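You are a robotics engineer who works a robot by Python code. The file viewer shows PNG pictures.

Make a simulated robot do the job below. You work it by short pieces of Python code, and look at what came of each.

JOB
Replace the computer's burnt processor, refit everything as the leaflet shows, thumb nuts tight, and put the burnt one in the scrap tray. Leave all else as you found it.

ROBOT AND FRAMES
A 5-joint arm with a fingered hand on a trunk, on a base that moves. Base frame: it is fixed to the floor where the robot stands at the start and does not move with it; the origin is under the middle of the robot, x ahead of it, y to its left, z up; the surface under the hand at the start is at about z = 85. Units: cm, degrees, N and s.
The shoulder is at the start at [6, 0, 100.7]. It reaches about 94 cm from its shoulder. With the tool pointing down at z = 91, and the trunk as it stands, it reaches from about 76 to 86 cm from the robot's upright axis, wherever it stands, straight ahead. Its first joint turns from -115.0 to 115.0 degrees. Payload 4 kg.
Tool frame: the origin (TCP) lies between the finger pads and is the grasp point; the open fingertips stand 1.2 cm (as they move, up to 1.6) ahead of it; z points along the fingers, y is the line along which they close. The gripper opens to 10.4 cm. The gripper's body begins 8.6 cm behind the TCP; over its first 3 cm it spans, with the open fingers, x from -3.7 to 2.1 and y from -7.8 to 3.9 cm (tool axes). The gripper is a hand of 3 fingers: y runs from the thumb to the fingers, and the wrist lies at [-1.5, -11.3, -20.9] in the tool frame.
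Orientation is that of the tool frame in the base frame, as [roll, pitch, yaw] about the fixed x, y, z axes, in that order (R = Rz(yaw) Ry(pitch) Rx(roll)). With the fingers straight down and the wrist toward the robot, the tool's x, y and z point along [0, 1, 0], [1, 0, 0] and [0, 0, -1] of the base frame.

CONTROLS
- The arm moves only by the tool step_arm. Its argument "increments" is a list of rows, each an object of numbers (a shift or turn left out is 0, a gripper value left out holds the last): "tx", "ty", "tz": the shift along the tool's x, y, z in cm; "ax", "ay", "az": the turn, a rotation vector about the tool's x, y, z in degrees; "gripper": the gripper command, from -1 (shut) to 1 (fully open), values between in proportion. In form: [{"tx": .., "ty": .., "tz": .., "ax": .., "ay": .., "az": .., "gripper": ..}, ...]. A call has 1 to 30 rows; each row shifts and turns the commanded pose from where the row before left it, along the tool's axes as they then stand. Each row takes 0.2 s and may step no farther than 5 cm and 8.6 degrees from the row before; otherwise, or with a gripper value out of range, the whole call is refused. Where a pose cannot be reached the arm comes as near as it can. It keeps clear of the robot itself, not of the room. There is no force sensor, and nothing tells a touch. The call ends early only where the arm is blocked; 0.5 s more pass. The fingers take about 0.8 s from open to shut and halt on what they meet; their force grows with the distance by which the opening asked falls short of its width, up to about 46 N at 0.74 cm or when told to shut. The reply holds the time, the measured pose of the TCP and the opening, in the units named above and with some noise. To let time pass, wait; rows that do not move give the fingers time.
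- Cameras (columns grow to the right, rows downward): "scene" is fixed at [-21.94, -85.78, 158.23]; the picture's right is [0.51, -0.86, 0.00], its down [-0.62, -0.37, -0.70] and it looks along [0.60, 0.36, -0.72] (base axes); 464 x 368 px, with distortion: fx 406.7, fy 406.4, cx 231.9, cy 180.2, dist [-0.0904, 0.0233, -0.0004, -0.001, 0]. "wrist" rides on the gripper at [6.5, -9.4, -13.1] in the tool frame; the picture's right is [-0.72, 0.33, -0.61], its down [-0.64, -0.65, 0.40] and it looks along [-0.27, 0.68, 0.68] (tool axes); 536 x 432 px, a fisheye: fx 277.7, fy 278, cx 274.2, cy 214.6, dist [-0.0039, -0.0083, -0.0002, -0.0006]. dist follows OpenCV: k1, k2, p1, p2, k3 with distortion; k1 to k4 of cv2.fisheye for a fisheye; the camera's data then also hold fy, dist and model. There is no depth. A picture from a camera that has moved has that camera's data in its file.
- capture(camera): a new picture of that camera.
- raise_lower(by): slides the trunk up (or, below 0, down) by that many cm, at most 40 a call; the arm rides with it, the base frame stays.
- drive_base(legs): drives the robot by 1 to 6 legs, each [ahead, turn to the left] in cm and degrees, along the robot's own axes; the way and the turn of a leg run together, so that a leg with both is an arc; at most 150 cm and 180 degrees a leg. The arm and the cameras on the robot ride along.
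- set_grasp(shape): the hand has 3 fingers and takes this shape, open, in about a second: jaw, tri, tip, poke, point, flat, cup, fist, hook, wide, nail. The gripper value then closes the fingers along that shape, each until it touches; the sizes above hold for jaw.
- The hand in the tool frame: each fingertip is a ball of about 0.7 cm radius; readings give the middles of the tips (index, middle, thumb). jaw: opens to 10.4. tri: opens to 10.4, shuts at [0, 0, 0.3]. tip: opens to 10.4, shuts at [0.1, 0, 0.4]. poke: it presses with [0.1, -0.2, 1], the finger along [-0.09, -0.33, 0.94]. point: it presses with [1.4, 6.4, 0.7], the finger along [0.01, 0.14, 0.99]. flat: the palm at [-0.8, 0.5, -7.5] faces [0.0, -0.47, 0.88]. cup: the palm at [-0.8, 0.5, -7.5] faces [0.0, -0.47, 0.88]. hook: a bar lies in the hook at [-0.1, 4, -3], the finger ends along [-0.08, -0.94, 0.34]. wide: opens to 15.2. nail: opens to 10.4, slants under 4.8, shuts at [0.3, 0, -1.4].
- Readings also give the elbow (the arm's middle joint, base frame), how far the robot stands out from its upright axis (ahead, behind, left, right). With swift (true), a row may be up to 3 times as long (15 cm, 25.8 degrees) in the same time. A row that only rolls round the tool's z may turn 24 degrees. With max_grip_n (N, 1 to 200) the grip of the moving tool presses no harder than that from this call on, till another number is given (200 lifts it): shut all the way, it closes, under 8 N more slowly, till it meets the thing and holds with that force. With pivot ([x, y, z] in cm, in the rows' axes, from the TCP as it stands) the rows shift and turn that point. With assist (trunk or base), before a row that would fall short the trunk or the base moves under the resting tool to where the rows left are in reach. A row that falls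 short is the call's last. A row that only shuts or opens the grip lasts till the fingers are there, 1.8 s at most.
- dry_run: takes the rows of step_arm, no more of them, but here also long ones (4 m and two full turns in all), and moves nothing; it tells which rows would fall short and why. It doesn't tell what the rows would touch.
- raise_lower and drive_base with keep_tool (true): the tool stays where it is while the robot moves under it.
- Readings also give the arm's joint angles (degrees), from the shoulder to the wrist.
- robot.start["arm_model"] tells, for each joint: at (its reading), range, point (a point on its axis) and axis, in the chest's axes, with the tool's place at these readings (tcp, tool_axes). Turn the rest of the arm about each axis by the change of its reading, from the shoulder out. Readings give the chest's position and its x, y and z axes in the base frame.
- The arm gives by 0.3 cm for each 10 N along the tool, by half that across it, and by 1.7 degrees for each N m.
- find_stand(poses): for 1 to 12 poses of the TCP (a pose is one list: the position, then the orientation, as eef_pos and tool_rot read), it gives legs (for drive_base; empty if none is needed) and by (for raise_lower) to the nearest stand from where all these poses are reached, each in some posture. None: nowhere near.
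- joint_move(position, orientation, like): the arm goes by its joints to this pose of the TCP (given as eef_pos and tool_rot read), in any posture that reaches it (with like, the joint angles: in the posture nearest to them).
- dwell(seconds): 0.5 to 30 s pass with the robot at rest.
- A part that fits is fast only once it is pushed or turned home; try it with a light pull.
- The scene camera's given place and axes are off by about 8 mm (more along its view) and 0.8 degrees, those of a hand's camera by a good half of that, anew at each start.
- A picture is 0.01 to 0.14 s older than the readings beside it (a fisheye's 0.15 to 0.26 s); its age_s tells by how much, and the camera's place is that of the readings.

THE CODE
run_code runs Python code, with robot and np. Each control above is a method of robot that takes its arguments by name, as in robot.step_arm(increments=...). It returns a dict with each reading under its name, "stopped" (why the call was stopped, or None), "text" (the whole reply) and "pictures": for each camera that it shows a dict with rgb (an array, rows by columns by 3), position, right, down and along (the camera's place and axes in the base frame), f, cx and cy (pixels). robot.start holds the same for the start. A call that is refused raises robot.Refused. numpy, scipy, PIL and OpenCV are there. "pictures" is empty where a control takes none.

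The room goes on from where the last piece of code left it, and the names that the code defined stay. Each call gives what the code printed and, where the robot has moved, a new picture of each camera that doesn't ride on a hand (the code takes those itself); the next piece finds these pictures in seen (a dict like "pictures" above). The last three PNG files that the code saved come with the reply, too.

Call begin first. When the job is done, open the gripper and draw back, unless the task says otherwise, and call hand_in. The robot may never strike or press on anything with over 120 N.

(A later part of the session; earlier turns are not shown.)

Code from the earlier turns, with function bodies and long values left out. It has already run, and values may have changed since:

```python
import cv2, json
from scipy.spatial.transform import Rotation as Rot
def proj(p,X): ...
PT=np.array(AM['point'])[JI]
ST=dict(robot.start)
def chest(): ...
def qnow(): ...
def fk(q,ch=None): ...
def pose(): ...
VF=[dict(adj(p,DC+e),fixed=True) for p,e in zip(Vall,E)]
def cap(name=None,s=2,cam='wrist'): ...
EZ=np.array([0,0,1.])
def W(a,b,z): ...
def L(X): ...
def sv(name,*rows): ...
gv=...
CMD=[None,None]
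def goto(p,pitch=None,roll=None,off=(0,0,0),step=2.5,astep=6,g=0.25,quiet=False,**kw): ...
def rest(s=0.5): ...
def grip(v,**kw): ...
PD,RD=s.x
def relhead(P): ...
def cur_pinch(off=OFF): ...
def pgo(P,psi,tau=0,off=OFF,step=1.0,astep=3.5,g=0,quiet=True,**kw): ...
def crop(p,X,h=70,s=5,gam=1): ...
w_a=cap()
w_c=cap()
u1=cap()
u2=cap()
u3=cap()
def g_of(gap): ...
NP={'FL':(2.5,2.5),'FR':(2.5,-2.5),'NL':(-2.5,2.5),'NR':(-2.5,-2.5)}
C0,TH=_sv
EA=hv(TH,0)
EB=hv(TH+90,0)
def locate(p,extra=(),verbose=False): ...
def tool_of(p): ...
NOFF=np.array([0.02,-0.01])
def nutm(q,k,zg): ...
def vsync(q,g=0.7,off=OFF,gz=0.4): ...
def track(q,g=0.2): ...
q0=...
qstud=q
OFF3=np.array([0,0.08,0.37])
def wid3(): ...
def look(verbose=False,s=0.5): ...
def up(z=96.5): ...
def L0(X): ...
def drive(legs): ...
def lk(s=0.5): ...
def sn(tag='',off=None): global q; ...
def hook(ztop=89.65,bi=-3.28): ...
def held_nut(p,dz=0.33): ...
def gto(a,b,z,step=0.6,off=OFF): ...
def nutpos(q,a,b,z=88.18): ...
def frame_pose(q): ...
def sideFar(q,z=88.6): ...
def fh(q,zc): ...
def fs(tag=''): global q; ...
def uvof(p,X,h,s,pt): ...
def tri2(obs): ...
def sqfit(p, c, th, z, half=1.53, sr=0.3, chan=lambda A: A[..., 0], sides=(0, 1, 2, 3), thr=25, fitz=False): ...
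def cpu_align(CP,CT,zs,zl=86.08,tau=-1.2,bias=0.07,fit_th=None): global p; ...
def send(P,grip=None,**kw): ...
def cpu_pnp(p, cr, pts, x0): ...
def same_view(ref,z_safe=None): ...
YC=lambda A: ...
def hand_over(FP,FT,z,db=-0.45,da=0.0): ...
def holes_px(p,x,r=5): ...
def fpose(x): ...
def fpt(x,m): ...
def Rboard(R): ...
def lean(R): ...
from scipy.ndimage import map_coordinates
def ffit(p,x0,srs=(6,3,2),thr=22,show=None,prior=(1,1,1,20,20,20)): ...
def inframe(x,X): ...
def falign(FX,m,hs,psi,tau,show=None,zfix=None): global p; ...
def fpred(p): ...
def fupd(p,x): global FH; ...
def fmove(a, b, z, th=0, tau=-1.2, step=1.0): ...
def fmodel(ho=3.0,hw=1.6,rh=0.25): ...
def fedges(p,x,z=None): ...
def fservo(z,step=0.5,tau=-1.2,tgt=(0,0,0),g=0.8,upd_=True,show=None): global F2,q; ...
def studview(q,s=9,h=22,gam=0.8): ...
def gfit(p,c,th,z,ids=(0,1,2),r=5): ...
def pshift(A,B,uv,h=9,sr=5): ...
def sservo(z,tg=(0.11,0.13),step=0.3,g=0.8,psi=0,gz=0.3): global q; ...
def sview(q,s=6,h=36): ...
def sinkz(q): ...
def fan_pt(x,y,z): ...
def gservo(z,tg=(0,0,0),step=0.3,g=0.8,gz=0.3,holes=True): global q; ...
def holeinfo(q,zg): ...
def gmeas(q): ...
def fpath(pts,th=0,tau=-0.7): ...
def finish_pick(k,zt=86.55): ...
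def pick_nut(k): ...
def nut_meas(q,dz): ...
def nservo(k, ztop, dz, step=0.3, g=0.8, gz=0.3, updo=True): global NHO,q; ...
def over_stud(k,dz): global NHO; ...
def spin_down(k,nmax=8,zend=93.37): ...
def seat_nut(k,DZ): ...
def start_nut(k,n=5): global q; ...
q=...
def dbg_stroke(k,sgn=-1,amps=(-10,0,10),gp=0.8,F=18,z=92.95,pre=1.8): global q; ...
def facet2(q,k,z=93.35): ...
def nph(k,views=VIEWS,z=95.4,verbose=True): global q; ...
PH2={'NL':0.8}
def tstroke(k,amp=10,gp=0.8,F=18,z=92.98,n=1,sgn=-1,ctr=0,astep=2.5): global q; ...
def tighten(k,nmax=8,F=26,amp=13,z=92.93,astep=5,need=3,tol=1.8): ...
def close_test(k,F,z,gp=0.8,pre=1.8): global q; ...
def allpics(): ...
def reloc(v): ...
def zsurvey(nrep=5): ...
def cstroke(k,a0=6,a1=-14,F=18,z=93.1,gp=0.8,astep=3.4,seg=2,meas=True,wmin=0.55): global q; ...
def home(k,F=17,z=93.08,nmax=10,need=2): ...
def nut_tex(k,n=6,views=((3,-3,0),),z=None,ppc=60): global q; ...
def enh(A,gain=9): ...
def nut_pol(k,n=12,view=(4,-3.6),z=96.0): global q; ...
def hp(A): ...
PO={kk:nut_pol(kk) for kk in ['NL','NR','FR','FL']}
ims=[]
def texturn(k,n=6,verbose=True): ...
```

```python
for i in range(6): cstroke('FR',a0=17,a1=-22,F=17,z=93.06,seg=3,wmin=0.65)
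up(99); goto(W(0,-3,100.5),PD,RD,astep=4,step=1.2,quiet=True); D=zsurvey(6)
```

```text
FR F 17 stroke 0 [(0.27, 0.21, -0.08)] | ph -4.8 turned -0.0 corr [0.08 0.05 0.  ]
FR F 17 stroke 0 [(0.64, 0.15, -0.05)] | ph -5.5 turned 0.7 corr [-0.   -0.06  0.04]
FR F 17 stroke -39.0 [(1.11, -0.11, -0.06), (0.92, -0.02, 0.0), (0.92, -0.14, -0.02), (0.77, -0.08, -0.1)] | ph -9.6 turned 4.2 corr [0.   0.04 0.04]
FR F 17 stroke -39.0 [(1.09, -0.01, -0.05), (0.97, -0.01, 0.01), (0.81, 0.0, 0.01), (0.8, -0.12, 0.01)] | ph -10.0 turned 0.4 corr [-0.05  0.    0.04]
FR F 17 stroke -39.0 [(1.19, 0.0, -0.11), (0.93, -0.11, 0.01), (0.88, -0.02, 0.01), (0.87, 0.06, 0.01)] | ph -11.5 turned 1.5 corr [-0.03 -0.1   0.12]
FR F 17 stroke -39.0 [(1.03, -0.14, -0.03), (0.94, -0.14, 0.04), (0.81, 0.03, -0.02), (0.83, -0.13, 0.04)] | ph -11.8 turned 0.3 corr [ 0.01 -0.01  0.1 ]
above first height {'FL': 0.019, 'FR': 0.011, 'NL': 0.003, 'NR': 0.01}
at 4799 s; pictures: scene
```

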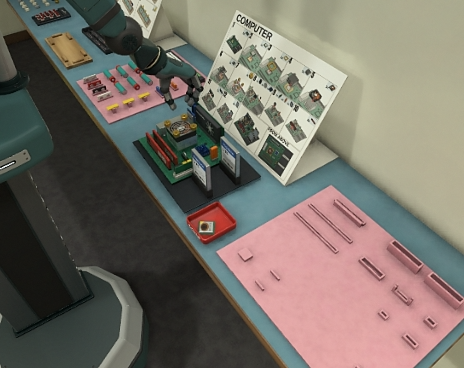

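```python
k='FL'; pgo(W(*NP[k],97),relhead(W(*NP[k],97)),off=OFF3,step=1.5); PH2[k]=nph(k)
for i in range(4): cstroke(k,a0=13,a1=-32,F=16,z=93.1,seg=5,wmin=0.65)
print(L0(C0),TH)
```

```text
FL ph 13.8 amp 11.2 [(14.6, 12.2), (12.6, 10.2), (14.1, 11.8)]
FL F 16 stroke -45.0 [(0.95, -0.02, 0.01), (0.89, -0.02, 0.0), (0.96, -0.06, -0.05), (0.96, -0.06, -0.05), (0.96, -0.06, -0.05), (-0.23, 0.2, -0.06)] | ph 2.8 turned 11.1 corr [-0.03 -0.04  0.01]
FL F 16 stroke -45.0 [(0.92, -0.02, -0.02), (0.92, -0.14, 0.01), (0.92, -0.14, 0.01), (1.0, 0.04, 0.05), (1.0, 0.04, 0.05), (-0.07, 0.28, -0.1)] | ph -0.6 turned 3.3 corr [0.12 0.02 0.1 ]
FL F 16 stroke -36.0 [(1.01, 0.02, 0.05), (1.02, 0.02, -0.05), (0.9, -0.13, 0.05), (0.9, -0.08, 0.07), (0.12, 0.23, -0.09)] | ph -1.0 turned 0.5 corr [-0.02 -0.03 -0.03]
FL F 16 stroke -36.0 [(0.99, -0.04, -0.02), (0.95, -0.1, 0.02), (0.93, -0.09, 0.02), (0.98, -0.21, 0.01), (0.06, 0.09, -0.05)] | ph -5.1 turned 4.0 corr [ 0.   -0.07  0.08]
[ 0.04 -0.88  0.  ] -26.051543934992548
at 4878 s; pictures: scene
```

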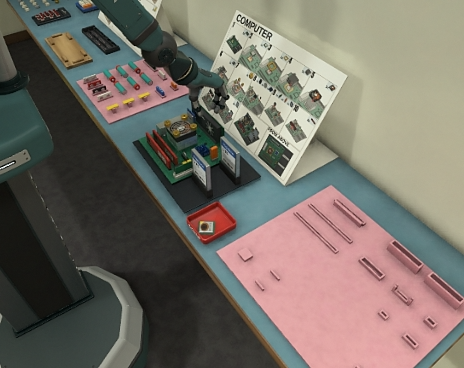

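```python
def survey(n=6):
    up(99); goto(W(0,-3,100.5),PD,RD,astep=4,step=1.2,quiet=True); D=zsurvey(n); SUR.append(D); return D
SUR=[]; survey()
```

```text
above first height {'FL': 0.008, 'FR': 0.012, 'NL': -0.001, 'NR': 0.006}
at 4909 s; pictures: scene
```

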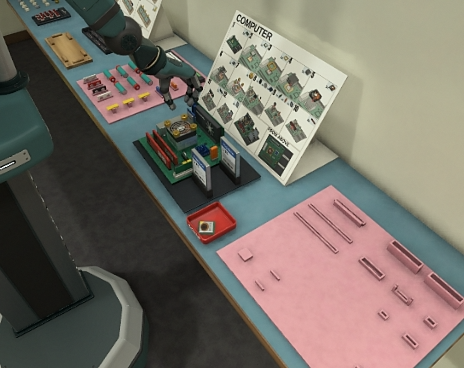

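```python
def stand(bt):
    up(99); goto(W(-1,-1,100.5),PD,RD,astep=4,step=1.2,quiet=True)
    c,C=chest(); b=L(c+C@PT[1])[1]; drive([[b-bt,0]])
    goto(W(0,-1,99),PD,RD,astep=4,step=1.2,quiet=True); q=lk(); print('corr',q['corr'][[0,1,5]],q['n']); track(q,0.8)
TOT={kk:0 for kk in NP}; LOG={kk:[] for kk in NP}
def round_(ks=('FL','NR','FR','NL'),a0=10,a1=-19,F=16):
    for kk in ks:
        for tr in range(2):
            X=CMD[0]+CMD[1]@OFF3
            if X[2]<95.3: up(96.2)
            d,done=cstroke(kk,a0=a0,a1=a1,F=F,z=93.08,seg=3,wmin=0.65); TOT[kk]+=d; LOG[kk].append(round(float(d),1))
            if done>0: break
    print(LOG)
PH2.update({'NL':8.2,'NR':14.2})
stand(-9); round_()
```

```text
shoulder [-51.27  -8.99 122.47] heading -88.97
corr [-0.05  0.09 -0.04] 22
FL F 16 stroke -29.0 [(1.0, 0.03, 0.0), (0.98, 0.03, 0.03), (0.9, -0.04, 0.03), (0.94, -0.04, 0.08)] | ph -6.5 turned 1.4 corr [ 0.04 -0.01  0.03]
NR F 16 stroke -29.0 [(0.94, -0.01, -0.03), (0.85, -0.09, -0.1), (1.02, -0.18, -0.1), (0.92, -0.18, -0.13)] | ph -14.9 turned -0.9 corr [-0.06 -0.05  0.05]
FR F 16 stroke -29.0 [(1.03, -0.05, -0.02), (0.99, -0.05, 0.02), (0.8, 0.2, 0.03), (0.83, 0.11, 0.03)] | ph -12.7 turned 0.8 corr [0.01 0.01 0.08]
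NL F 16 stroke -29.0 [(0.9, -0.08, -0.04), (0.91, -0.2, -0.01), (0.94, -0.2, -0.02), (0.06, 0.7, -0.01)] | ph 6.5 turned 1.7 corr [-0.03 -0.1   0.14]
{'FL': [1.4], 'FR': [0.8], 'NL': [1.7], 'NR': [-0.9]}
at 4981 s; pictures: scene
```

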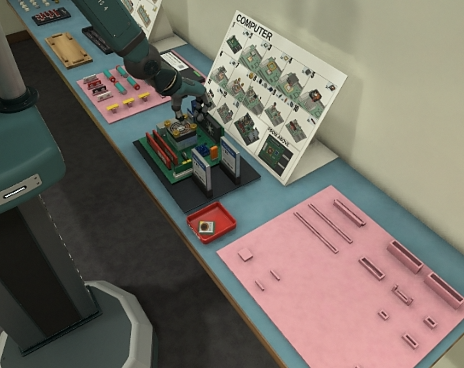

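```python
stand(4); round_(a1=-17); print(L0(C0),TH)
```

```text
shoulder [-51.52   4.18 122.44] heading -89.01
corr [ 0.08 -0.13  0.03] 22
FL F 16 stroke -27.0 [(1.14, 0.14, -0.02), (1.05, -0.05, -0.12), (0.93, -0.06, -0.04), (0.9, -0.06, 0.01)] | ph -7.2 turned 0.6 corr [-0.14  0.11  0.03]
NR F 16 stroke -27.0 [(1.0, -0.03, -0.05), (0.93, -0.05, -0.05), (0.82, -0.07, 0.03), (0.88, -0.21, -0.07)] | ph 13.8 turned 1.3 corr [-0.11  0.05 -0.02]
FR F 16 stroke -27.0 [(1.07, 0.12, -0.03), (0.83, -0.02, -0.04), (0.89, -0.12, 0.0), (0.92, -0.17, -0.05)] | ph -13.6 turned 1.0 corr [-0.03 -0.01  0.03]
NL F 16 stroke -27.0 [(1.08, 0.07, -0.04), (1.06, 0.01, -0.1), (0.99, -0.08, -0.1), (0.93, -0.19, -0.1)] | ph 5.7 turned 0.8 corr [-0.06  0.03 -0.02]
{'FL': [1.4, 0.6], 'FR': [0.8, 1.0], 'NL': [1.7, 0.8], 'NR': [-0.9, 1.3]}
[ 0.   -0.84  0.  ] -26.068770107383394
at 5057 s; pictures: scene
```

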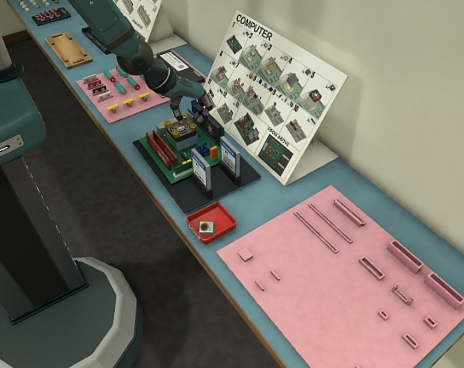

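```python
SRC={'VF4':VF[4],'VF5':VF[5],'VF6':VF[6],'w_a':w_a,'w_c':w_c,'u1':u1,'u2':u2,'u3':u3,'q0':q0,'qstud':qstud}
OLD={n:reloc(reloc(v)) for n,v in SRC.items()}
# wrist-axis direction in the tool frame
qn=qnow(); R1=fk(qn)[1]; q2=qn.copy(); q2[4]+=10; R2=fk(q2)[1]; ax=Rot.from_matrix(R1.T@R2).as_rotvec(); ax/=np.linalg.norm(ax); print(ax)
OLDI={}
for n,v in OLD.items():
    a,R=tool_of(v); d=R@ax; d*=np.sign(-d[2]); hd=np.degrees(np.arctan2(d@EB,d@EA)); qq_=v['q']
    zz=[nutm(v,kk,93.33)['z'] for kk in NP]; cam=L(v['position'])
    OLDI[n]=dict(a=L(a),hd=hd,pitch=qq_[1:4].sum(),roll=qq_[4],z=np.array(zz),cam=cam)
    print(n,L(a),'head %.1f'%hd,'pitch %.1f roll %.1f'%(qq_[1:4].sum(),qq_[4]),np.round(zz,3).tolist(),v['n'],'shoulder b %.1f'%(L(a)[1]-np.tan(np.radians(hd))*(L(a)[0]+51.4)))
a,R=pose(); d=R@ax; d*=np.sign(-d[2]); hd=np.degrees(np.arctan2(d@EB,d@EA)); print('now',hd,L(a)[1]-np.tan(np.radians(hd))*(L(a)[0]+51.4))
```

```text
[-0.   0.6  0.8]
VF4 [ -2.69 -10.02  98.35] head -23.7 pitch 137.0 roll -35.3 [93.325, 93.313, 93.328, 93.295] 21 shoulder b 11.3
VF5 [ -2.23  -7.03 102.09] head -17.9 pitch 110.1 roll -69.9 [93.323, 93.301, 93.332, 93.309] 15 shoulder b 8.8
VF6 [  2.16   1.24 100.33] head -9.7 pitch 118.8 roll -37.5 [93.306, 93.314, 93.306, 93.301] 14 shoulder b 10.4
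w_a [-2.58 -2.72 93.37] head -5.2 pitch 139.0 roll 29.2 [93.335, 93.332, 93.351, 93.32] 16 shoulder b 1.7
w_c [-2.54 -2.5  93.31] head -5.3 pitch 138.9 roll 29.3 [93.33, 93.341, 93.332, 93.323] 15 shoulder b 2.0
u1 [ -3.02  -2.7  101.02] head -3.7 pitch 143.1 roll 0.1 [93.316, 93.296, 93.348, 93.299] 18 shoulder b 0.4
u2 [ -0.94  -5.8  100.06] head -6.3 pitch 150.9 roll -10.0 [93.337, 93.326, 93.417, 93.396] 27 shoulder b -0.2
u3 [ -3.91  -2.86 100.  ] head -2.2 pitch 133.1 roll -24.9 [93.32, 93.302, 93.326, 93.313] 18 shoulder b -1.0
q0 [-2.56 -2.51 93.42] head -4.8 pitch 141.7 roll 17.4 [93.342, 93.348, 93.344, 93.602] 16 shoulder b 1.6
qstud [-2.63 -2.61 97.81] head -4.8 pitch 141.7 roll 17.3 [93.327, 93.327, 93.351, 93.76] 15 shoulder b 1.5
now -8.542820372285266 5.569790790350549
at 5057 s; pictures: none, as the robot has not moved
```

```python
def msurvey(names,nrep=5):
    out={}
    for n in names:
        I=OLDI[n]; Z=[]; low=I['a'][2]<96
        if low:
            goto(W(*I['a'][:2],97.5),I['pitch'],I['roll'],quiet=True,g=0,astep=4,step=1.2); v=lk(); vsync(v,0.8,np.zeros(3))
        for i in range(nrep):
            j=0.08 if low else 0.25
            goto(W(*I['a'])+EA*j*np.cos(i*1.7)+EB*j*np.sin(i*1.7)+EZ*(0.25+0.1*(i%2)),I['pitch'],I['roll'],quiet=True,g=0,astep=4,step=0.8 if low else 1.2); v=lk(0.6); Z.append([nutm(v,kk,93.33)['z'] for kk in NP])
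        d=np.mean(Z,0)-I['z']; d[np.abs(I['z']-93.32)>0.06]=np.nan; out[n]=d
        print(n,np.round(d,3).tolist(),'cam diff',np.round(L(v['position'])-I['cam'],1),v.get('n'))
        if low: goto(W(*I['a'][:2],97.5),I['pitch'],I['roll'],quiet=True,g=0,step=0.8)
    return out
stand(0.0); M1=msurvey(['u1','u3','qstud','q0','w_a','w_c'])
print(dict(zip(NP,np.round(np.nanmean(list(M1.values()),0),4))))
```

```text
shoulder [-51.34   0.27 122.4 ] heading -88.94
corr [-0.04  0.04  0.  ] 22
u1 [0.012, 0.017, 0.021, 0.019] cam diff [0.1 0.6 0.3] 21
u3 [0.008, 0.019, -0.003, -0.001] cam diff [0.1 0.5 0.3] 19
qstud [0.015, 0.009, 0.041, nan] cam diff [0.2 0.3 0.4] 15
q0 [0.008, -0.002, 0.011, nan] cam diff [0.2 0.3 0.4] 15
w_a [0.009, 0.008, 0.016, 0.01] cam diff [0.3 0.2 0.2] 15
w_c [0.013, 0.004, 0.025, 0.002] cam diff [0.2 0.2 0.3] 15
{'FL': np.float64(0.0109), 'FR': np.float64(0.0092), 'NL': np.float64(0.0186), 'NR': np.float64(0.0076)}
at 5114 s; pictures: scene
```

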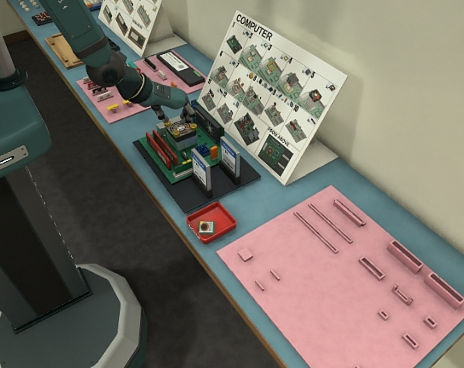

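```python
def dstroke(k,a0=11,a1=-19,Fs=(12,24),z=93.04,tau=-4,gp=0.8,astep=4,seg=3,wmin=0.5):
    global q
    X=CMD[0]+CMD[1]@OFF3
    if X[2]<95.3 and np.linalg.norm((X-W(*NP[k],0))[:2])>1: up(96.2); X=CMD[0]+CMD[1]@OFF3
    P=W(*(np.array(NP[k])+NOFF),z); h0=relhead(P); sg=np.sign(a1-a0)
    if X[2]>z+0.5:
        pgo(np.array([P[0],P[1],min(X[2],97)]),h0+a0,tau,off=OFF3,astep=5.5,step=1.5); pgo(P+[0,0,1.3],h0+a0,tau,off=OFF3,step=0.8); q=look(); vsync(q,0.8,OFF3); track(q,0.2)
    for it in range(5):
        P=W(*(np.array(NP[k])+NOFF),z); pgo(P,h0+a0,tau,off=OFF3,step=0.5,astep=5.5); q=look(); a,R=tool_of(q); e=a+R@OFF3-P
        if np.linalg.norm(e[:2])<0.09 and abs(e[2])<0.08: break
        vsync(q,0.6,OFF3,0.5)
    xs=lambda: (wid3(),round(float(ST['fingertips'][2][0]),2))
    grip(g_of(1.8),max_grip_n=Fs[0]); log=[]; done=0
    for F in Fs:
        grip(g_of(gp),max_grip_n=F); log.append(xs())
    if wid3()>wmin:
        for s in range(1,seg+1):
            pgo(P,h0+a0+(a1-a0)*s/seg,tau,off=OFF3,astep=astep); log.append(xs()); done=abs(a0-a1)*s/seg
            if wid3()<wmin-0.15: break
    grip(g_of(2.65))
    ph=nph(k,verbose=False); d=(sg*(ph-PH2[k])+5)%30-5; PH2[k]=ph; LOG[k].append(round(float(d),1))
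    print(k,Fs,'stroke',done*sg,log,'| ph %.1f turned %.1f'%(ph,d),'corr',q['corr'][[0,1,5]]); return d,done
goto(W(0,-2,99),PD,RD,quiet=True,astep=4,step=1.2)
for i in range(3): dstroke('NR')
for i in range(2): dstroke('NR',Fs=(12,22,32))
```

```text
NR (12, 24) stroke 0 [(0.78, -0.05), (0.08, -0.1)] | ph 9.4 turned 4.4 corr [-0.03  0.02 -0.13]
NR (12, 24) stroke -30.0 [(1.06, -0.04), (0.8, -0.12), (0.84, -0.03), (0.95, 0.15), (0.96, -0.03)] | ph -11.8 turned 21.2 corr [ 0.07 -0.09  0.  ]
NR (12, 24) stroke -30.0 [(1.08, 0.11), (0.9, 0.08), (0.83, -0.03), (0.84, -0.21), (0.98, -0.21)] | ph 14.9 turned 3.3 corr [-0.09  0.01  0.09]
NR (12, 22, 32) stroke -30.0 [(1.14, 0.07), (1.0, 0.17), (1.0, 0.17), (0.85, -0.11), (0.94, -0.19), (0.85, -0.09)] | ph 14.3 turned 0.6 corr [-0.01  0.03  0.07]
NR (12, 22, 32) stroke -30.0 [(1.04, 0.05), (0.96, 0.05), (1.0, 0.05), (0.78, -0.09), (0.84, -0.21), (0.84, -0.21)] | ph 12.5 turned 1.8 corr [-0.08 -0.05  0.07]
at 5202 s; pictures: scene
```

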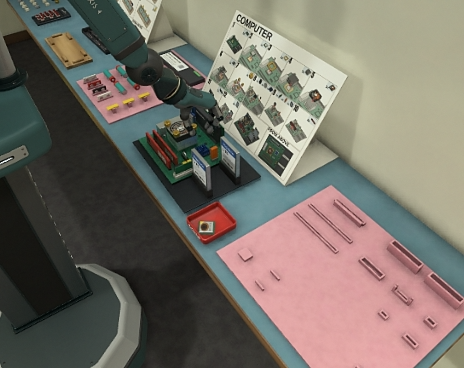

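```python
def outline(q,k,z=93.34):
    X=W(*(np.array(NP[k])+NOFF),z); t=np.radians(np.arange(0,360,2)); rs=np.linspace(0.5,1.25,76); im=q['rgb'].astype(float)
    c=q['position']; d=(X-c)[:2]; d/=np.linalg.norm(d); dirs=np.cos(t)[:,None]*EA[:2]+np.sin(t)[:,None]*EB[:2]; far=(dirs@d)>0.1
    Pp=X+rs[:,None,None]*(np.cos(t)[None,:,None]*EA+np.sin(t)[None,:,None]*EB); uv=proj(q,Pp.reshape(-1,3))
    Y=map_coordinates(YC(im),[uv[:,1],uv[:,0]],order=1).reshape(len(rs),-1)
    hi=Y[5:20].mean(0); lo=Y[-14:].mean(0); Yn=np.clip((Y-lo)/(hi-lo+1e-6),-0.3,1.3); r=rs[18]+Yn[18:62].sum(0)*0.01
    ok=far&(hi-lo>40); w=(dirs@d)[ok]
    return float(((r[ok]-0.89)*w).sum()/(w*w).sum())*(c[2]-z)/np.linalg.norm((X-c)[:2])
GV=[((-3.5,-4.0,99.3),125,-38),((1.5,1.0,100.0),119,-36)]
def gauge(nrep=8,verbose=True):
    up(99); goto(W(0,-3,100.5),PD,RD,astep=4,step=1.2,quiet=True); A=[];B=[]
    for pos,pi_,ro_ in GV:
        for i in range(nrep):
            goto(W(*pos)+EA*0.2*np.cos(i*2.4)+EB*0.2*np.sin(i*2.4)+EZ*0.1*(i%3),pi_,ro_,quiet=True,g=0,astep=4,step=1.2); v=lk(0.5)
            A.append([nutm(v,kk,93.33)['z']-93.32 for kk in NP]); B.append([outline(v,kk) for kk in NP])
    A=np.array(A); B=np.array(B); goto(W(0,-2,100.5),PD,RD,quiet=True,astep=4,step=1.2)
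    r=np.array([A.mean(0),B.mean(0)]); GA.append(r)
    rel=r-r.mean(1,keepdims=True)
    if verbose: print(list(NP),'hole',np.round(rel[0]*1000,1).tolist(),'outline',np.round(rel[1]*1000,1).tolist(),'mean',np.round(r.mean(1)*1000,1).tolist())
    globals()['gv']=v; return r
GA=[]
for i in range(3): gauge()
sv('c.png',crop(gv,W(0,0,92.5),70,5,0.8)[0])
```

```text
['FL', 'FR', 'NL', 'NR'] hole [5.2, -3.1, 5.2, -7.2] outline [12.4, 1.0, -17.7, 4.3] mean [-0.5, -2.9]
['FL', 'FR', 'NL', 'NR'] hole [5.6, -0.8, 4.5, -9.2] outline [12.3, 1.3, -17.4, 3.8] mean [-0.7, -3.7]
['FL', 'FR', 'NL', 'NR'] hole [6.7, -1.6, 2.2, -7.3] outline [12.8, 2.1, -18.6, 3.7] mean [-2.6, -4.0]
at 5281 s; pictures: scene, c.png
```

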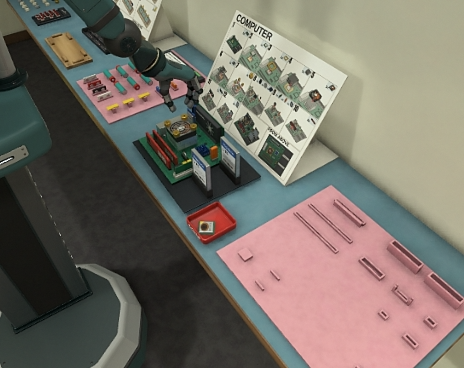

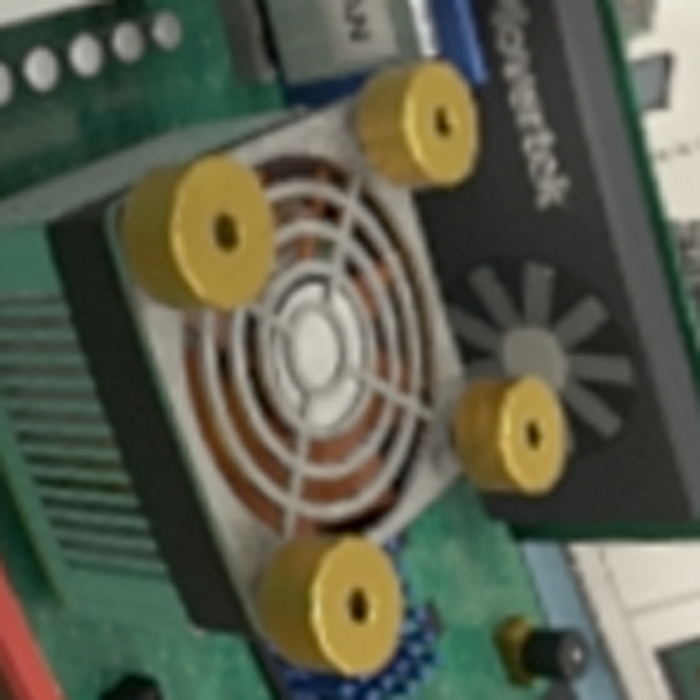

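```python
import datetime
print(LOG)
np.set_printoptions(precision=3,suppress=True)
for i in range(4):
    dstroke('FL')
```

```text
{'FL': [1.4, 0.6], 'FR': [0.8, 1.0], 'NL': [1.7, 0.8], 'NR': [-0.9, 1.3, 4.4, 21.2, 3.3, 0.6, 1.8]}
FL (12, 24) stroke -30.0 [(1.1, -0.08), (0.93, -0.1), (0.95, -0.25), (0.78, -0.31), (0.85, 0.19)] | ph -7.8 turned 0.6 corr [-0.101 -0.008  0.146]
FL (12, 24) stroke -30.0 [(0.67, 0.14), (0.69, 0.01), (0.73, 0.01), (0.6, 0.01), (0.65, 0.11)] | ph 0.1 turned 22.2 corr [ 0.061 -0.04   0.039]
FL (12, 24) stroke -30.0 [(0.48, -0.04), (0.52, -0.01), (0.69, 0.06), (0.79, 0.06), (0.74, -0.04)] | ph -5.9 turned 6.0 corr [ 0.053 -0.076  0.076]
FL (12, 24) stroke -30.0 [(1.02, 0.04), (0.6, 0.21), (0.72, 0.09), (0.8, 0.02), (0.74, 0.02)] | ph -6.8 turned 0.9 corr [0.047 0.04  0.08 ]
at 5351 s; pictures: scene
```

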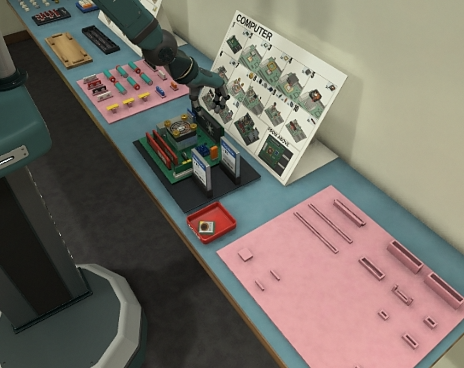

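```python
r=gauge()
```

```text
['FL', 'FR', 'NL', 'NR'] hole [-2.3, -1.3, 6.2, -2.7] outline [7.1, 2.7, -17.1, 7.3] mean [-2.8, -4.9]
at 5378 s; pictures: scene
```

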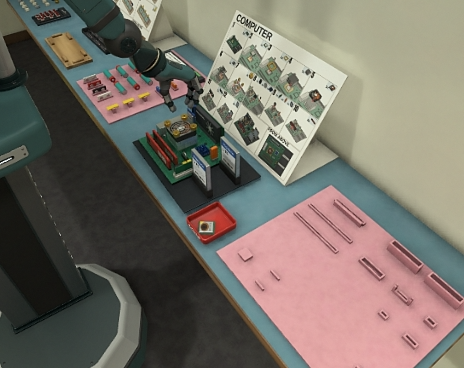

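```python
for i in range(5):
    dstroke('FL')
```

```text
FL (12, 24) stroke 0 [(0.77, 0.08), (0.19, 0.28)] | ph -6.8 turned -0.0 corr [ 0.016 -0.08  -0.034]
FL (12, 24) stroke 0 [(0.69, 0.11), (0.48, 0.31)] | ph -6.5 turned -0.3 corr [ 0.041  0.027 -0.05 ]
FL (12, 24) stroke -30.0 [(0.33, -0.14), (0.58, 0.02), (0.87, 0.02), (0.66, -0.03), (0.68, -0.03)] | ph -14.4 turned 7.9 corr [-0.049 -0.076 -0.034]
FL (12, 24) stroke -30.0 [(0.96, 0.01), (0.81, -0.04), (0.61, 0.53), (0.56, 0.37), (0.58, 0.14)] | ph -14.7 turned 0.3 corr [-0.159 -0.011  0.09 ]
FL (12, 24) stroke -30.0 [(0.75, 0.02), (0.66, 0.02), (0.91, -0.1), (0.68, 0.04), (0.14, 0.12)] | ph -14.4 turned -0.3 corr [ 0.104 -0.059 -0.045]
at 5468 s; pictures: scene
```

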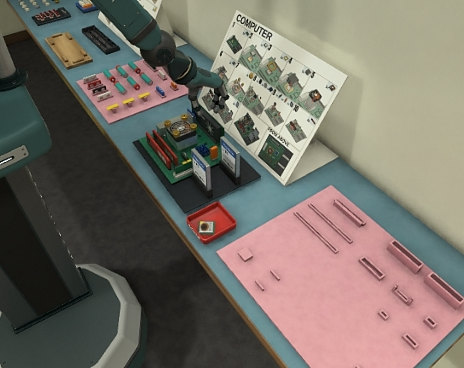

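```python
for i in range(4):
    dstroke('FL',Fs=(12,20))
```

```text
FL (12, 20) stroke -30.0 [(1.15, 0.05), (0.78, -0.1), (0.9, -0.03), (0.77, 0.2), (0.87, 0.17)] | ph 14.7 turned 0.9 corr [-0.071 -0.01  -0.016]
FL (12, 20) stroke -30.0 [(0.94, 0.08), (0.9, 0.07), (0.82, -0.23), (0.78, 0.07), (-0.16, 0.36)] | ph -14.8 turned -0.5 corr [ 0.042 -0.036  0.001]
FL (12, 20) stroke -30.0 [(0.54, -0.01), (0.64, 0.0), (0.78, 0.02), (0.6, -0.06), (0.87, 0.01)] | ph -14.1 turned -0.7 corr [ 0.065 -0.121 -0.032]
FL (12, 20) stroke -30.0 [(1.21, -0.04), (0.91, 0.03), (0.8, -0.26), (0.73, 0.3), (0.8, 0.17)] | ph 14.7 turned 1.2 corr [-0.071 -0.052 -0.082]
at 5543 s; pictures: scene
```

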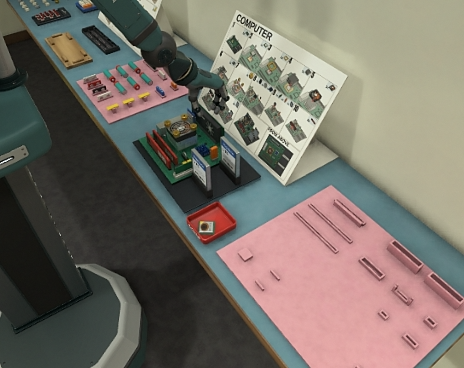

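```python
r=gauge()
```

```text
['FL', 'FR', 'NL', 'NR'] hole [-4.0, -0.9, 6.3, -1.5] outline [6.3, 2.0, -16.2, 7.9] mean [-1.9, -4.3]
at 5573 s; pictures: scene
```

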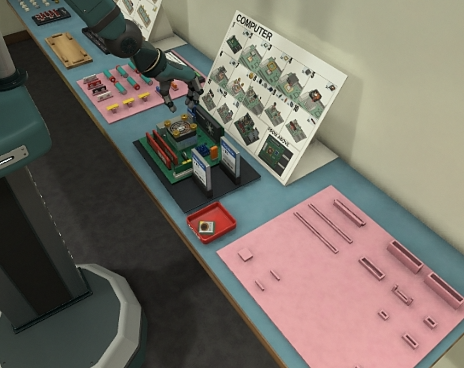

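```python
for i in range(5):
    dstroke('FR',Fs=(12,24))
```

```text
FR (12, 24) stroke 0 [(0.56, -0.11), (0.5, -0.04)] | ph -13.5 turned -0.2 corr [0.051 0.12  0.027]
FR (12, 24) stroke -30.0 [(1.13, 0.03), (0.9, -0.03), (0.74, -0.03), (0.76, -0.03), (0.83, 0.26)] | ph 13.7 turned 2.8 corr [ 0.03  -0.012 -0.02 ]
FR (12, 24) stroke 0 [(0.63, -0.02), (0.5, 0.0)] | ph 12.8 turned 0.9 corr [0.023 0.045 0.074]
FR (12, 24) stroke -30.0 [(0.46, -0.04), (0.63, 0.03), (0.53, -0.08), (0.9, -0.03), (0.75, 0.02)] | ph 13.2 turned -0.3 corr [ 0.063 -0.013  0.188]
FR (12, 24) stroke -30.0 [(1.12, 0.02), (0.77, -0.09), (0.76, 0.33), (0.84, 0.13), (1.0, 0.07)] | ph 4.9 turned 8.2 corr [ 0.06  -0.118  0.063]
at 5656 s; pictures: scene
```

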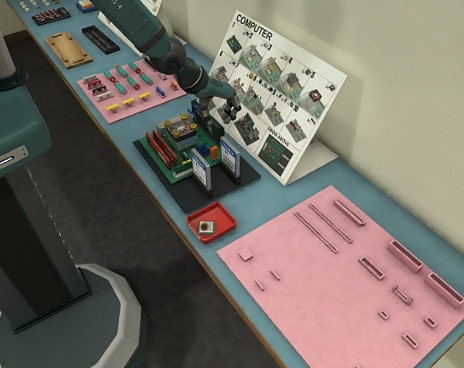

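```python
for i in range(6):
    dstroke('FR',Fs=(12,24),wmin=0.45)
```

```text
FR (12, 24) stroke 0 [(0.39, -0.03), (0.36, -0.03)] | ph 6.3 turned -1.3 corr [ 0.099 -0.059  0.018]
FR (12, 24) stroke 0 [(0.65, 0.0), (0.24, -0.12)] | ph 6.3 turned -0.1 corr [-0.031 -0.071  0.089]
FR (12, 24) stroke -30.0 [(0.57, -0.04), (0.76, 0.05), (0.73, 0.05), (0.73, 0.13), (0.83, 0.05)] | ph 6.3 turned 0.0 corr [ 0.036 -0.012  0.028]
FR (12, 24) stroke -30.0 [(1.01, 0.0), (0.72, -0.09), (0.61, -0.13), (0.64, -0.13), (0.68, -0.05)] | ph -7.9 turned 14.3 corr [ 0.048 -0.001  0.148]
FR (12, 24) stroke -30.0 [(0.39, 0.15), (0.72, 0.02), (0.39, -0.03), (1.12, -0.13), (0.98, 0.04)] | ph 4.1 turned 18.0 corr [-0.    -0.051  0.058]
FR (12, 24) stroke -30.0 [(0.18, 0.27), (0.67, 0.12), (0.67, 0.01), (0.65, 0.02), (0.51, 0.0)] | ph -0.4 turned 4.5 corr [-0.01  -0.041  0.12 ]
at 5759 s; pictures: scene
```

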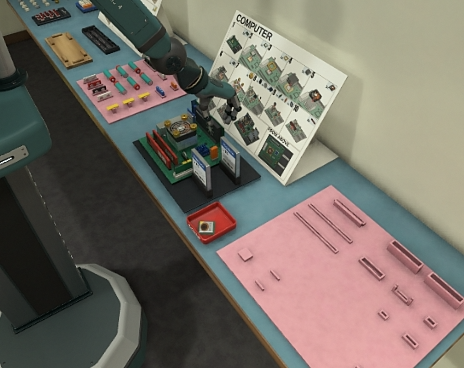

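```python
r=gauge()
```

```text
['FL', 'FR', 'NL', 'NR'] hole [-2.6, -6.5, 8.6, 0.5] outline [8.4, 0.5, -16.5, 7.5] mean [-6.3, -6.0]
at 5788 s; pictures: scene
```

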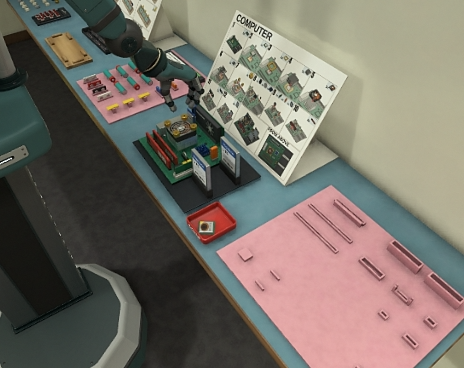

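```python
for i in range(6):
    dstroke('FR',Fs=(12,22),wmin=0.5)
```

```text
FR (12, 22) stroke 0 [(0.54, 0.09), (0.08, 0.37)] | ph -2.0 turned 1.6 corr [0.054 0.042 0.035]
FR (12, 22) stroke -30.0 [(1.04, 0.0), (0.98, -0.1), (0.99, -0.21), (0.84, 0.28), (0.5, 0.26)] | ph -2.1 turned 0.1 corr [ 0.006 -0.08   0.018]
FR (12, 22) stroke -30.0 [(1.18, 0.04), (0.9, -0.1), (0.98, -0.08), (0.86, 0.24), (0.65, 0.07)] | ph -2.9 turned 0.9 corr [0.043 0.06  0.081]
FR (12, 22) stroke -30.0 [(0.33, -0.03), (0.72, -0.2), (1.14, -0.12), (0.49, 0.12), (0.51, -0.03)] | ph -5.1 turned 2.1 corr [ 0.035 -0.014  0.085]
FR (12, 22) stroke -30.0 [(0.85, 0.05), (0.71, -0.14), (0.67, -0.14), (0.81, 0.21), (0.45, 0.12)] | ph -5.8 turned 0.7 corr [-0.014 -0.125  0.089]
FR (12, 22) stroke 0 [(0.45, 0.01), (0.41, -0.05)] | ph -4.3 turned -1.5 corr [-0.059 -0.084  0.034]
at 5895 s; pictures: scene
```

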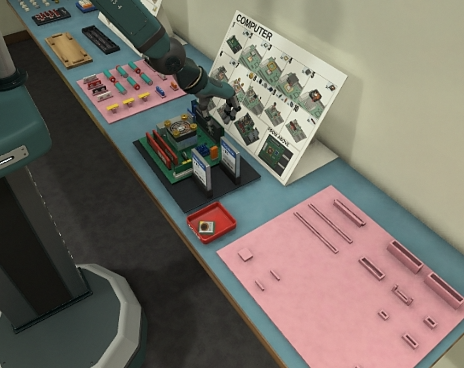

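```python
for i in range(6):
    dstroke('NL',Fs=(12,24),wmin=0.5)
```

```text
NL (12, 24) stroke -30.0 [(1.07, 0.01), (0.91, 0.1), (0.87, 0.09), (1.05, 0.02), (0.85, -0.11)] | ph 6.8 turned -1.1 corr [-0.039  0.012  0.156]
NL (12, 24) stroke -30.0 [(1.1, -0.04), (1.02, -0.04), (0.95, -0.04), (0.86, 0.06), (1.01, 0.03)] | ph 6.2 turned 0.6 corr [0.001 0.006 0.087]
NL (12, 24) stroke -30.0 [(0.96, -0.06), (0.98, 0.03), (0.73, -0.08), (0.83, 0.25), (0.85, 0.13)] | ph 5.2 turned 1.1 corr [-0.156 -0.028  0.079]
NL (12, 24) stroke -30.0 [(1.12, 0.09), (0.69, 0.28), (0.85, 0.22), (0.91, 0.02), (0.81, 0.02)] | ph 4.4 turned 0.8 corr [ 0.034 -0.082 -0.   ]
NL (12, 24) stroke -30.0 [(1.21, -0.02), (0.85, -0.12), (0.77, -0.13), (0.75, -0.16), (0.02, 0.46)] | ph -0.2 turned 4.5 corr [-0.053  0.041  0.123]
NL (12, 24) stroke -30.0 [(1.07, 0.06), (0.94, -0.13), (0.89, -0.21), (0.8, -0.21), (-0.06, 0.63)] | ph -4.8 turned 4.6 corr [ 0.022 -0.045  0.096]
at 6006 s; pictures: scene
```

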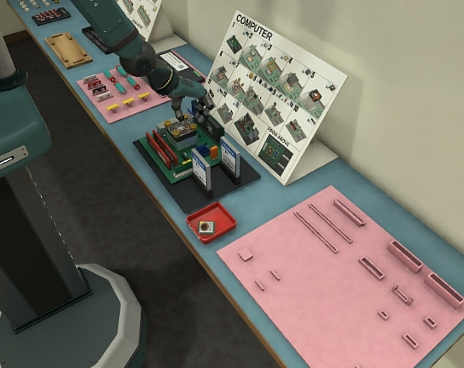

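```python
for i in range(5):
    dstroke('NL',Fs=(12,24),wmin=0.5)
```

```text
NL (12, 24) stroke -30.0 [(1.02, -0.03), (0.8, 0.03), (0.87, -0.22), (1.06, -0.01), (0.3, 0.51)] | ph -4.9 turned 0.0 corr [0.009 0.034 0.116]
NL (12, 24) stroke -30.0 [(1.15, 0.04), (0.75, -0.01), (0.86, -0.02), (0.81, -0.24), (0.69, 0.36)] | ph -9.3 turned 4.4 corr [-0.108 -0.064  0.096]
NL (12, 24) stroke -30.0 [(0.96, 0.1), (0.85, 0.08), (0.69, -0.14), (0.95, -0.19), (0.87, -0.19)] | ph -8.7 turned -0.6 corr [-0.065 -0.024  0.151]
NL (12, 24) stroke -30.0 [(1.12, 0.03), (0.72, 0.02), (0.72, -0.08), (0.72, -0.32), (0.61, -0.23)] | ph -10.0 turned 1.3 corr [-0.061 -0.054  0.13 ]
NL (12, 24) stroke -30.0 [(0.91, 0.09), (0.81, 0.09), (0.86, -0.1), (0.86, -0.3), (0.94, -0.05)] | ph 9.4 turned 10.6 corr [-0.055 -0.073  0.087]
at 6096 s; pictures: scene
```

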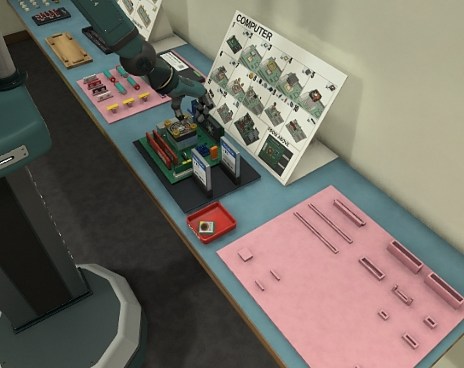

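```python
r=gauge()
print(np.round(np.array(GA)*1000,1))
```

```text
['FL', 'FR', 'NL', 'NR'] hole [-0.8, -5.0, 6.6, -0.8] outline [9.0, 0.6, -17.7, 8.0] mean [-5.8, -6.4]
[[[  4.7  -3.7   4.6  -7.7]
  [  9.4  -2.  -20.7   1.4]]

 [[  4.9  -1.5   3.8  -9.9]
  [  8.6  -2.4 -21.    0.2]]

 [[  4.1  -4.3  -0.4 -10. ]
  [  8.8  -1.9 -22.7  -0.3]]

 [[ -5.   -4.1   3.5  -5.5]
  [  2.2  -2.2 -22.    2.4]]

 [[ -5.9  -2.8   4.5  -3.3]
  [  2.   -2.2 -20.4   3.6]]

 [[ -9.  -12.8   2.3  -5.8]
  [  2.4  -5.5 -22.5   1.5]]

 [[ -6.6 -10.8   0.8  -6.6]
  [  2.6  -5.8 -24.1   1.6]]]
at 6124 s; pictures: scene
```

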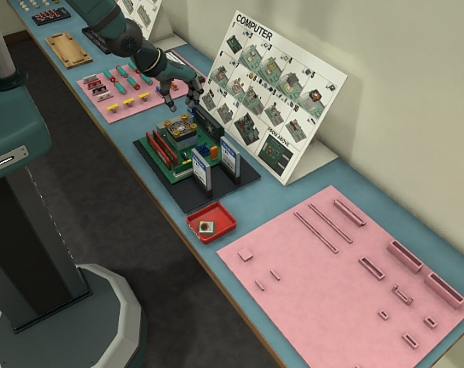

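```python
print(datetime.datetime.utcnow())
for i in range(7):
    dstroke('FL',Fs=(12,24),wmin=0.5)
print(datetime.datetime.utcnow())
```

```text
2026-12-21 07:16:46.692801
FL (12, 24) stroke -20.0 [(0.97, 0.04), (0.91, -0.14), (0.87, -0.31), (0.03, 0.61)] | ph -15.0 turned -0.4 corr [ 0.037  0.045 -0.041]
FL (12, 24) stroke -30.0 [(0.83, -0.02), (0.76, -0.02), (0.72, -0.12), (0.93, 0.16), (0.51, 0.12)] | ph 14.1 turned 0.9 corr [-0.161 -0.102  0.035]
FL (12, 24) stroke -30.0 [(1.01, -0.03), (0.89, -0.03), (0.83, -0.24), (0.81, 0.49), (0.67, 0.19)] | ph 13.1 turned 1.1 corr [-0.128 -0.079  0.06 ]
FL (12, 24) stroke -30.0 [(1.04, -0.03), (0.89, 0.08), (0.98, -0.17), (0.8, 0.28), (0.84, 0.19)] | ph 12.4 turned 0.6 corr [-0.031 -0.013  0.007]
FL (12, 24) stroke -30.0 [(0.5, -0.01), (0.62, 0.03), (0.74, 0.06), (0.54, -0.01), (0.6, -0.01)] | ph 13.3 turned -0.8 corr [-0.022 -0.006  0.003]
FL (12, 24) stroke -30.0 [(0.77, -0.05), (0.73, -0.05), (0.88, -0.03), (0.95, 0.22), (-0.02, 0.23)] | ph 11.5 turned 1.8 corr [ 0.019 -0.072  0.064]
FL (12, 24) stroke -30.0 [(0.5, 0.0), (0.58, 0.0), (0.7, -0.1), (0.8, 0.16), (0.36, 0.12)] | ph 12.9 turned -1.4 corr [-0.066  0.011  0.111]
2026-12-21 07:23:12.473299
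at 6252 s; pictures: scene
```

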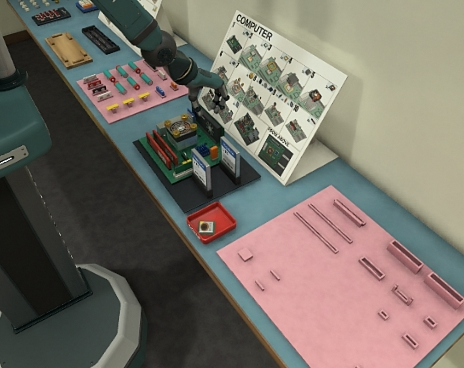

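```python
for i in range(7):
    dstroke('NL',Fs=(12,24),wmin=0.5)
```

```text
NL (12, 24) stroke -30.0 [(1.15, 0.12), (0.68, 0.15), (0.77, 0.01), (0.83, -0.13), (0.72, -0.25)] | ph 7.8 turned 1.7 corr [0.011 0.072 0.1  ]
NL (12, 24) stroke -30.0 [(0.98, 0.0), (0.98, 0.0), (1.08, -0.15), (0.83, -0.25), (0.24, 0.2)] | ph -1.4 turned 9.2 corr [-0.107 -0.002  0.092]
NL (12, 24) stroke -30.0 [(1.01, 0.01), (0.97, 0.1), (0.77, 0.03), (0.74, -0.26), (0.02, -0.06)] | ph -0.9 turned -0.5 corr [-0.114 -0.048  0.047]
NL (12, 24) stroke -30.0 [(1.18, 0.2), (0.85, 0.19), (0.88, 0.03), (0.84, -0.16), (0.75, -0.19)] | ph -1.0 turned 0.0 corr [-0.058 -0.029  0.032]
NL (12, 24) stroke -30.0 [(1.12, 0.09), (0.97, 0.15), (0.79, -0.05), (0.8, -0.14), (0.85, -0.23)] | ph -0.6 turned -0.3 corr [ 0.004 -0.028  0.036]
NL (12, 24) stroke -30.0 [(1.08, 0.05), (0.91, 0.05), (0.92, 0.0), (0.77, -0.21), (0.32, 0.1)] | ph -1.4 turned 0.7 corr [0.024 0.082 0.038]
NL (12, 24) stroke -30.0 [(1.2, 0.17), (0.98, 0.07), (0.84, 0.0), (0.8, -0.11), (0.74, -0.13)] | ph -2.2 turned 0.8 corr [-0.172 -0.108  0.047]
at 6376 s; pictures: scene
```

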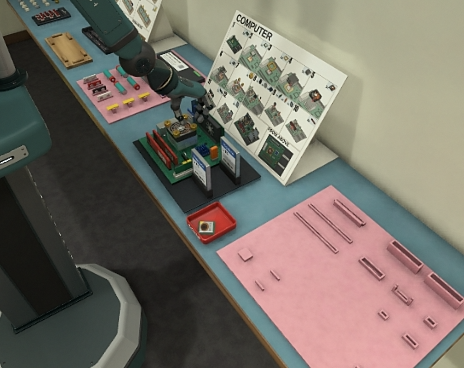

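```python
for i in range(5):
    dstroke('NL',Fs=(12,24),wmin=0.5)
```

```text
NL (12, 24) stroke -30.0 [(1.01, 0.09), (0.82, 0.07), (0.92, 0.01), (0.9, -0.11), (0.06, 0.1)] | ph -5.5 turned 3.2 corr [-0.143  0.102  0.156]
NL (12, 24) stroke -30.0 [(1.25, 0.02), (1.0, -0.04), (0.89, 0.06), (0.79, -0.11), (0.81, -0.3)] | ph -4.3 turned -1.2 corr [-0.086 -0.012 -0.007]
NL (12, 24) stroke -30.0 [(1.05, -0.03), (0.81, -0.13), (0.71, -0.32), (0.77, 0.1), (0.88, -0.02)] | ph -6.9 turned 2.6 corr [-0.075 -0.028  0.123]
NL (12, 24) stroke -30.0 [(1.04, -0.04), (0.79, 0.18), (0.82, 0.11), (0.89, -0.01), (0.88, -0.01)] | ph -8.1 turned 1.1 corr [-0.038 -0.066  0.098]
NL (12, 24) stroke -30.0 [(1.15, -0.12), (0.89, -0.21), (1.06, 0.01), (1.01, 0.11), (0.28, 0.14)] | ph -8.2 turned 0.1 corr [-0.026 -0.109  0.137]
at 6467 s; pictures: scene
```

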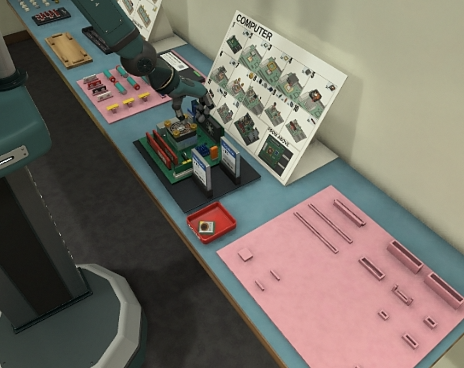

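```python
for i in range(7):
    dstroke('NR',Fs=(12,24),wmin=0.5)
```

```text
NR (12, 24) stroke -30.0 [(1.07, 0.11), (0.82, 0.07), (0.98, -0.03), (0.82, -0.22), (0.84, -0.21)] | ph 12.4 turned 0.1 corr [-0.072 -0.029  0.06 ]
NR (12, 24) stroke -30.0 [(0.99, 0.05), (0.73, 0.18), (0.76, -0.03), (0.77, -0.27), (0.95, -0.27)] | ph 12.0 turned 0.4 corr [-0.104 -0.098  0.045]
NR (12, 24) stroke 0 [(0.75, 0.06), (0.05, 0.23)] | ph -12.6 turned 24.6 corr [0.011 0.006 0.113]
NR (12, 24) stroke -30.0 [(0.7, 0.1), (0.72, 0.1), (0.48, -0.14), (0.73, 0.02), (0.84, 0.03)] | ph -10.7 turned -1.9 corr [-0.018 -0.069  0.008]
NR (12, 24) stroke -30.0 [(1.04, 0.04), (0.88, 0.01), (0.61, 0.01), (0.42, -0.26), (0.6, -0.1)] | ph -10.5 turned -0.2 corr [-0.005 -0.029  0.04 ]
NR (12, 24) stroke -30.0 [(0.79, 0.05), (0.76, 0.21), (0.88, -0.1), (1.07, -0.14), (0.88, 0.23)] | ph -10.9 turned 0.4 corr [-0.094 -0.131  0.061]
NR (12, 24) stroke -30.0 [(0.44, 0.07), (0.58, 0.01), (0.65, 0.01), (0.72, -0.02), (0.72, -0.02)] | ph -7.4 turned -3.5 corr [-0.01  -0.006  0.062]
at 6598 s; pictures: scene
```

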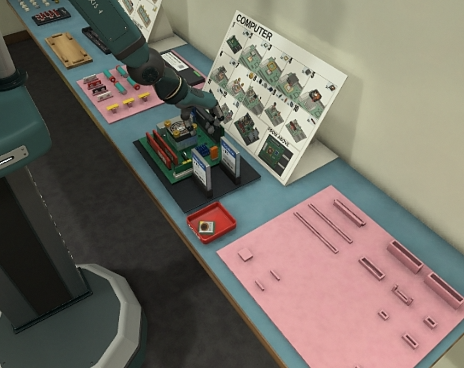

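```python
for i in range(7):
    dstroke('NR',Fs=(12,22),wmin=0.5)
```

```text
NR (12, 22) stroke -30.0 [(0.96, -0.01), (0.85, -0.01), (0.83, -0.11), (0.75, -0.23), (1.05, -0.23)] | ph -10.3 turned 2.9 corr [-0.088 -0.052  0.059]
NR (12, 22) stroke -30.0 [(1.06, 0.08), (1.01, -0.02), (0.89, -0.06), (0.72, -0.23), (0.84, -0.2)] | ph -15.0 turned 4.6 corr [-0.139 -0.11   0.038]
NR (12, 22) stroke -30.0 [(1.03, 0.05), (0.97, 0.05), (0.9, 0.02), (0.76, -0.14), (0.79, -0.3)] | ph 14.8 turned 0.3 corr [-0.132  0.033  0.08 ]
NR (12, 22) stroke -30.0 [(1.1, 0.1), (0.86, 0.06), (0.83, -0.08), (0.81, -0.13), (0.83, -0.33)] | ph 14.5 turned 0.3 corr [-0.117 -0.048 -0.017]
NR (12, 22) stroke -30.0 [(0.61, 0.15), (0.6, 0.15), (0.62, -0.05), (0.62, -0.21), (0.68, -0.22)] | ph 14.1 turned 0.4 corr [ 0.032 -0.083  0.053]
NR (12, 22) stroke -30.0 [(1.02, 0.08), (0.77, 0.13), (0.86, -0.02), (0.85, -0.07), (0.92, -0.23)] | ph 13.5 turned 0.6 corr [ 0.008 -0.024  0.053]
NR (12, 22) stroke -30.0 [(1.01, 0.08), (0.98, 0.07), (0.73, -0.06), (0.78, -0.23), (0.88, -0.14)] | ph 12.7 turned 0.8 corr [-0.037 -0.     0.069]
at 6726 s; pictures: scene
```

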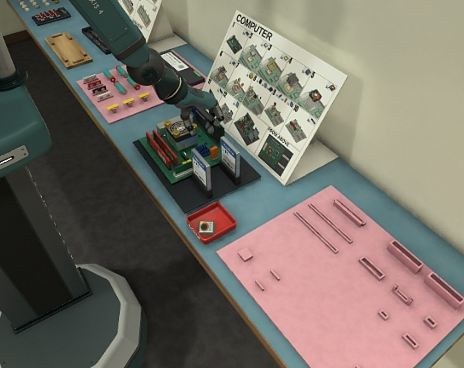

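```python
for i in range(7):
    dstroke('FR',Fs=(12,22),wmin=0.5)
```

```text
FR (12, 22) stroke -30.0 [(1.04, 0.01), (0.89, -0.11), (0.93, -0.11), (0.64, 0.31), (0.78, 0.1)] | ph -1.7 turned -2.6 corr [0.04  0.006 0.07 ]
FR (12, 22) stroke -30.0 [(1.1, -0.05), (1.08, -0.05), (0.73, 0.09), (0.92, 0.03), (0.88, 0.03)] | ph -2.3 turned 0.5 corr [ 0.08  -0.014 -0.025]
FR (12, 22) stroke 0 [(0.29, 0.02), (0.38, -0.08)] | ph -2.5 turned 0.2 corr [-0.093  0.085  0.11 ]
FR (12, 22) stroke -30.0 [(1.08, 0.05), (0.9, -0.04), (0.81, 0.2), (0.74, 0.2), (0.84, 0.15)] | ph -2.9 turned 0.4 corr [-0.098  0.001  0.118]
FR (12, 22) stroke -30.0 [(0.8, 0.05), (0.66, -0.02), (0.86, -0.05), (0.73, 0.17), (0.77, 0.02)] | ph -2.7 turned -0.2 corr [-0.041 -0.048  0.093]
FR (12, 22) stroke -30.0 [(0.37, -0.07), (0.83, -0.01), (0.85, 0.02), (0.58, -0.01), (0.76, -0.06)] | ph 14.9 turned 12.5 corr [-0.096 -0.029  0.129]
FR (12, 22) stroke -30.0 [(0.84, 0.15), (0.54, -0.04), (0.5, -0.1), (0.52, -0.27), (0.61, -0.34)] | ph 14.2 turned 0.7 corr [0.034 0.054 0.109]
at 6850 s; pictures: scene
```

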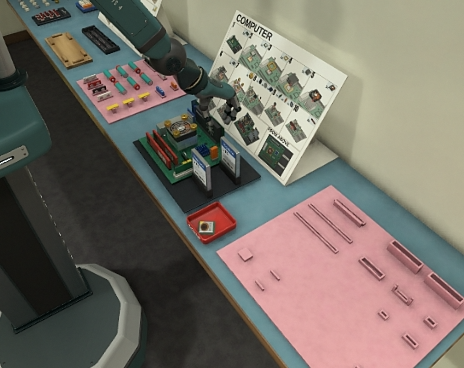

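```python
r=gauge(nrep=10)
print(np.round(np.array(GA)[:,1]*1000,1)); print(np.round(np.array(GA)[:,0]*1000,1)); print(PH2)
```

```text
['FL', 'FR', 'NL', 'NR'] hole [0.3, -3.5, 4.7, -1.4] outline [13.3, 1.3, -20.6, 6.0] mean [-6.4, -8.5]
[[  9.4  -2.  -20.7   1.4]
 [  8.6  -2.4 -21.    0.2]
 [  8.8  -1.9 -22.7  -0.3]
 [  2.2  -2.2 -22.    2.4]
 [  2.   -2.2 -20.4   3.6]
 [  2.4  -5.5 -22.5   1.5]
 [  2.6  -5.8 -24.1   1.6]
 [  4.8  -7.2 -29.1  -2.5]]
[[  4.7  -3.7   4.6  -7.7]
 [  4.9  -1.5   3.8  -9.9]
 [  4.1  -4.3  -0.4 -10. ]
 [ -5.   -4.1   3.5  -5.5]
 [ -5.9  -2.8   4.5  -3.3]
 [ -9.  -12.8   2.3  -5.8]
 [ -6.6 -10.8   0.8  -6.6]
 [ -6.1  -9.9  -1.7  -7.8]]
{'NL': np.float64(-8.20329288336185), 'NR': np.float64(12.71137371609485), 'FL': np.float64(12.920122407089707), 'FR': np.float64(14.164086556034498)}
at 6883 s; pictures: scene
```

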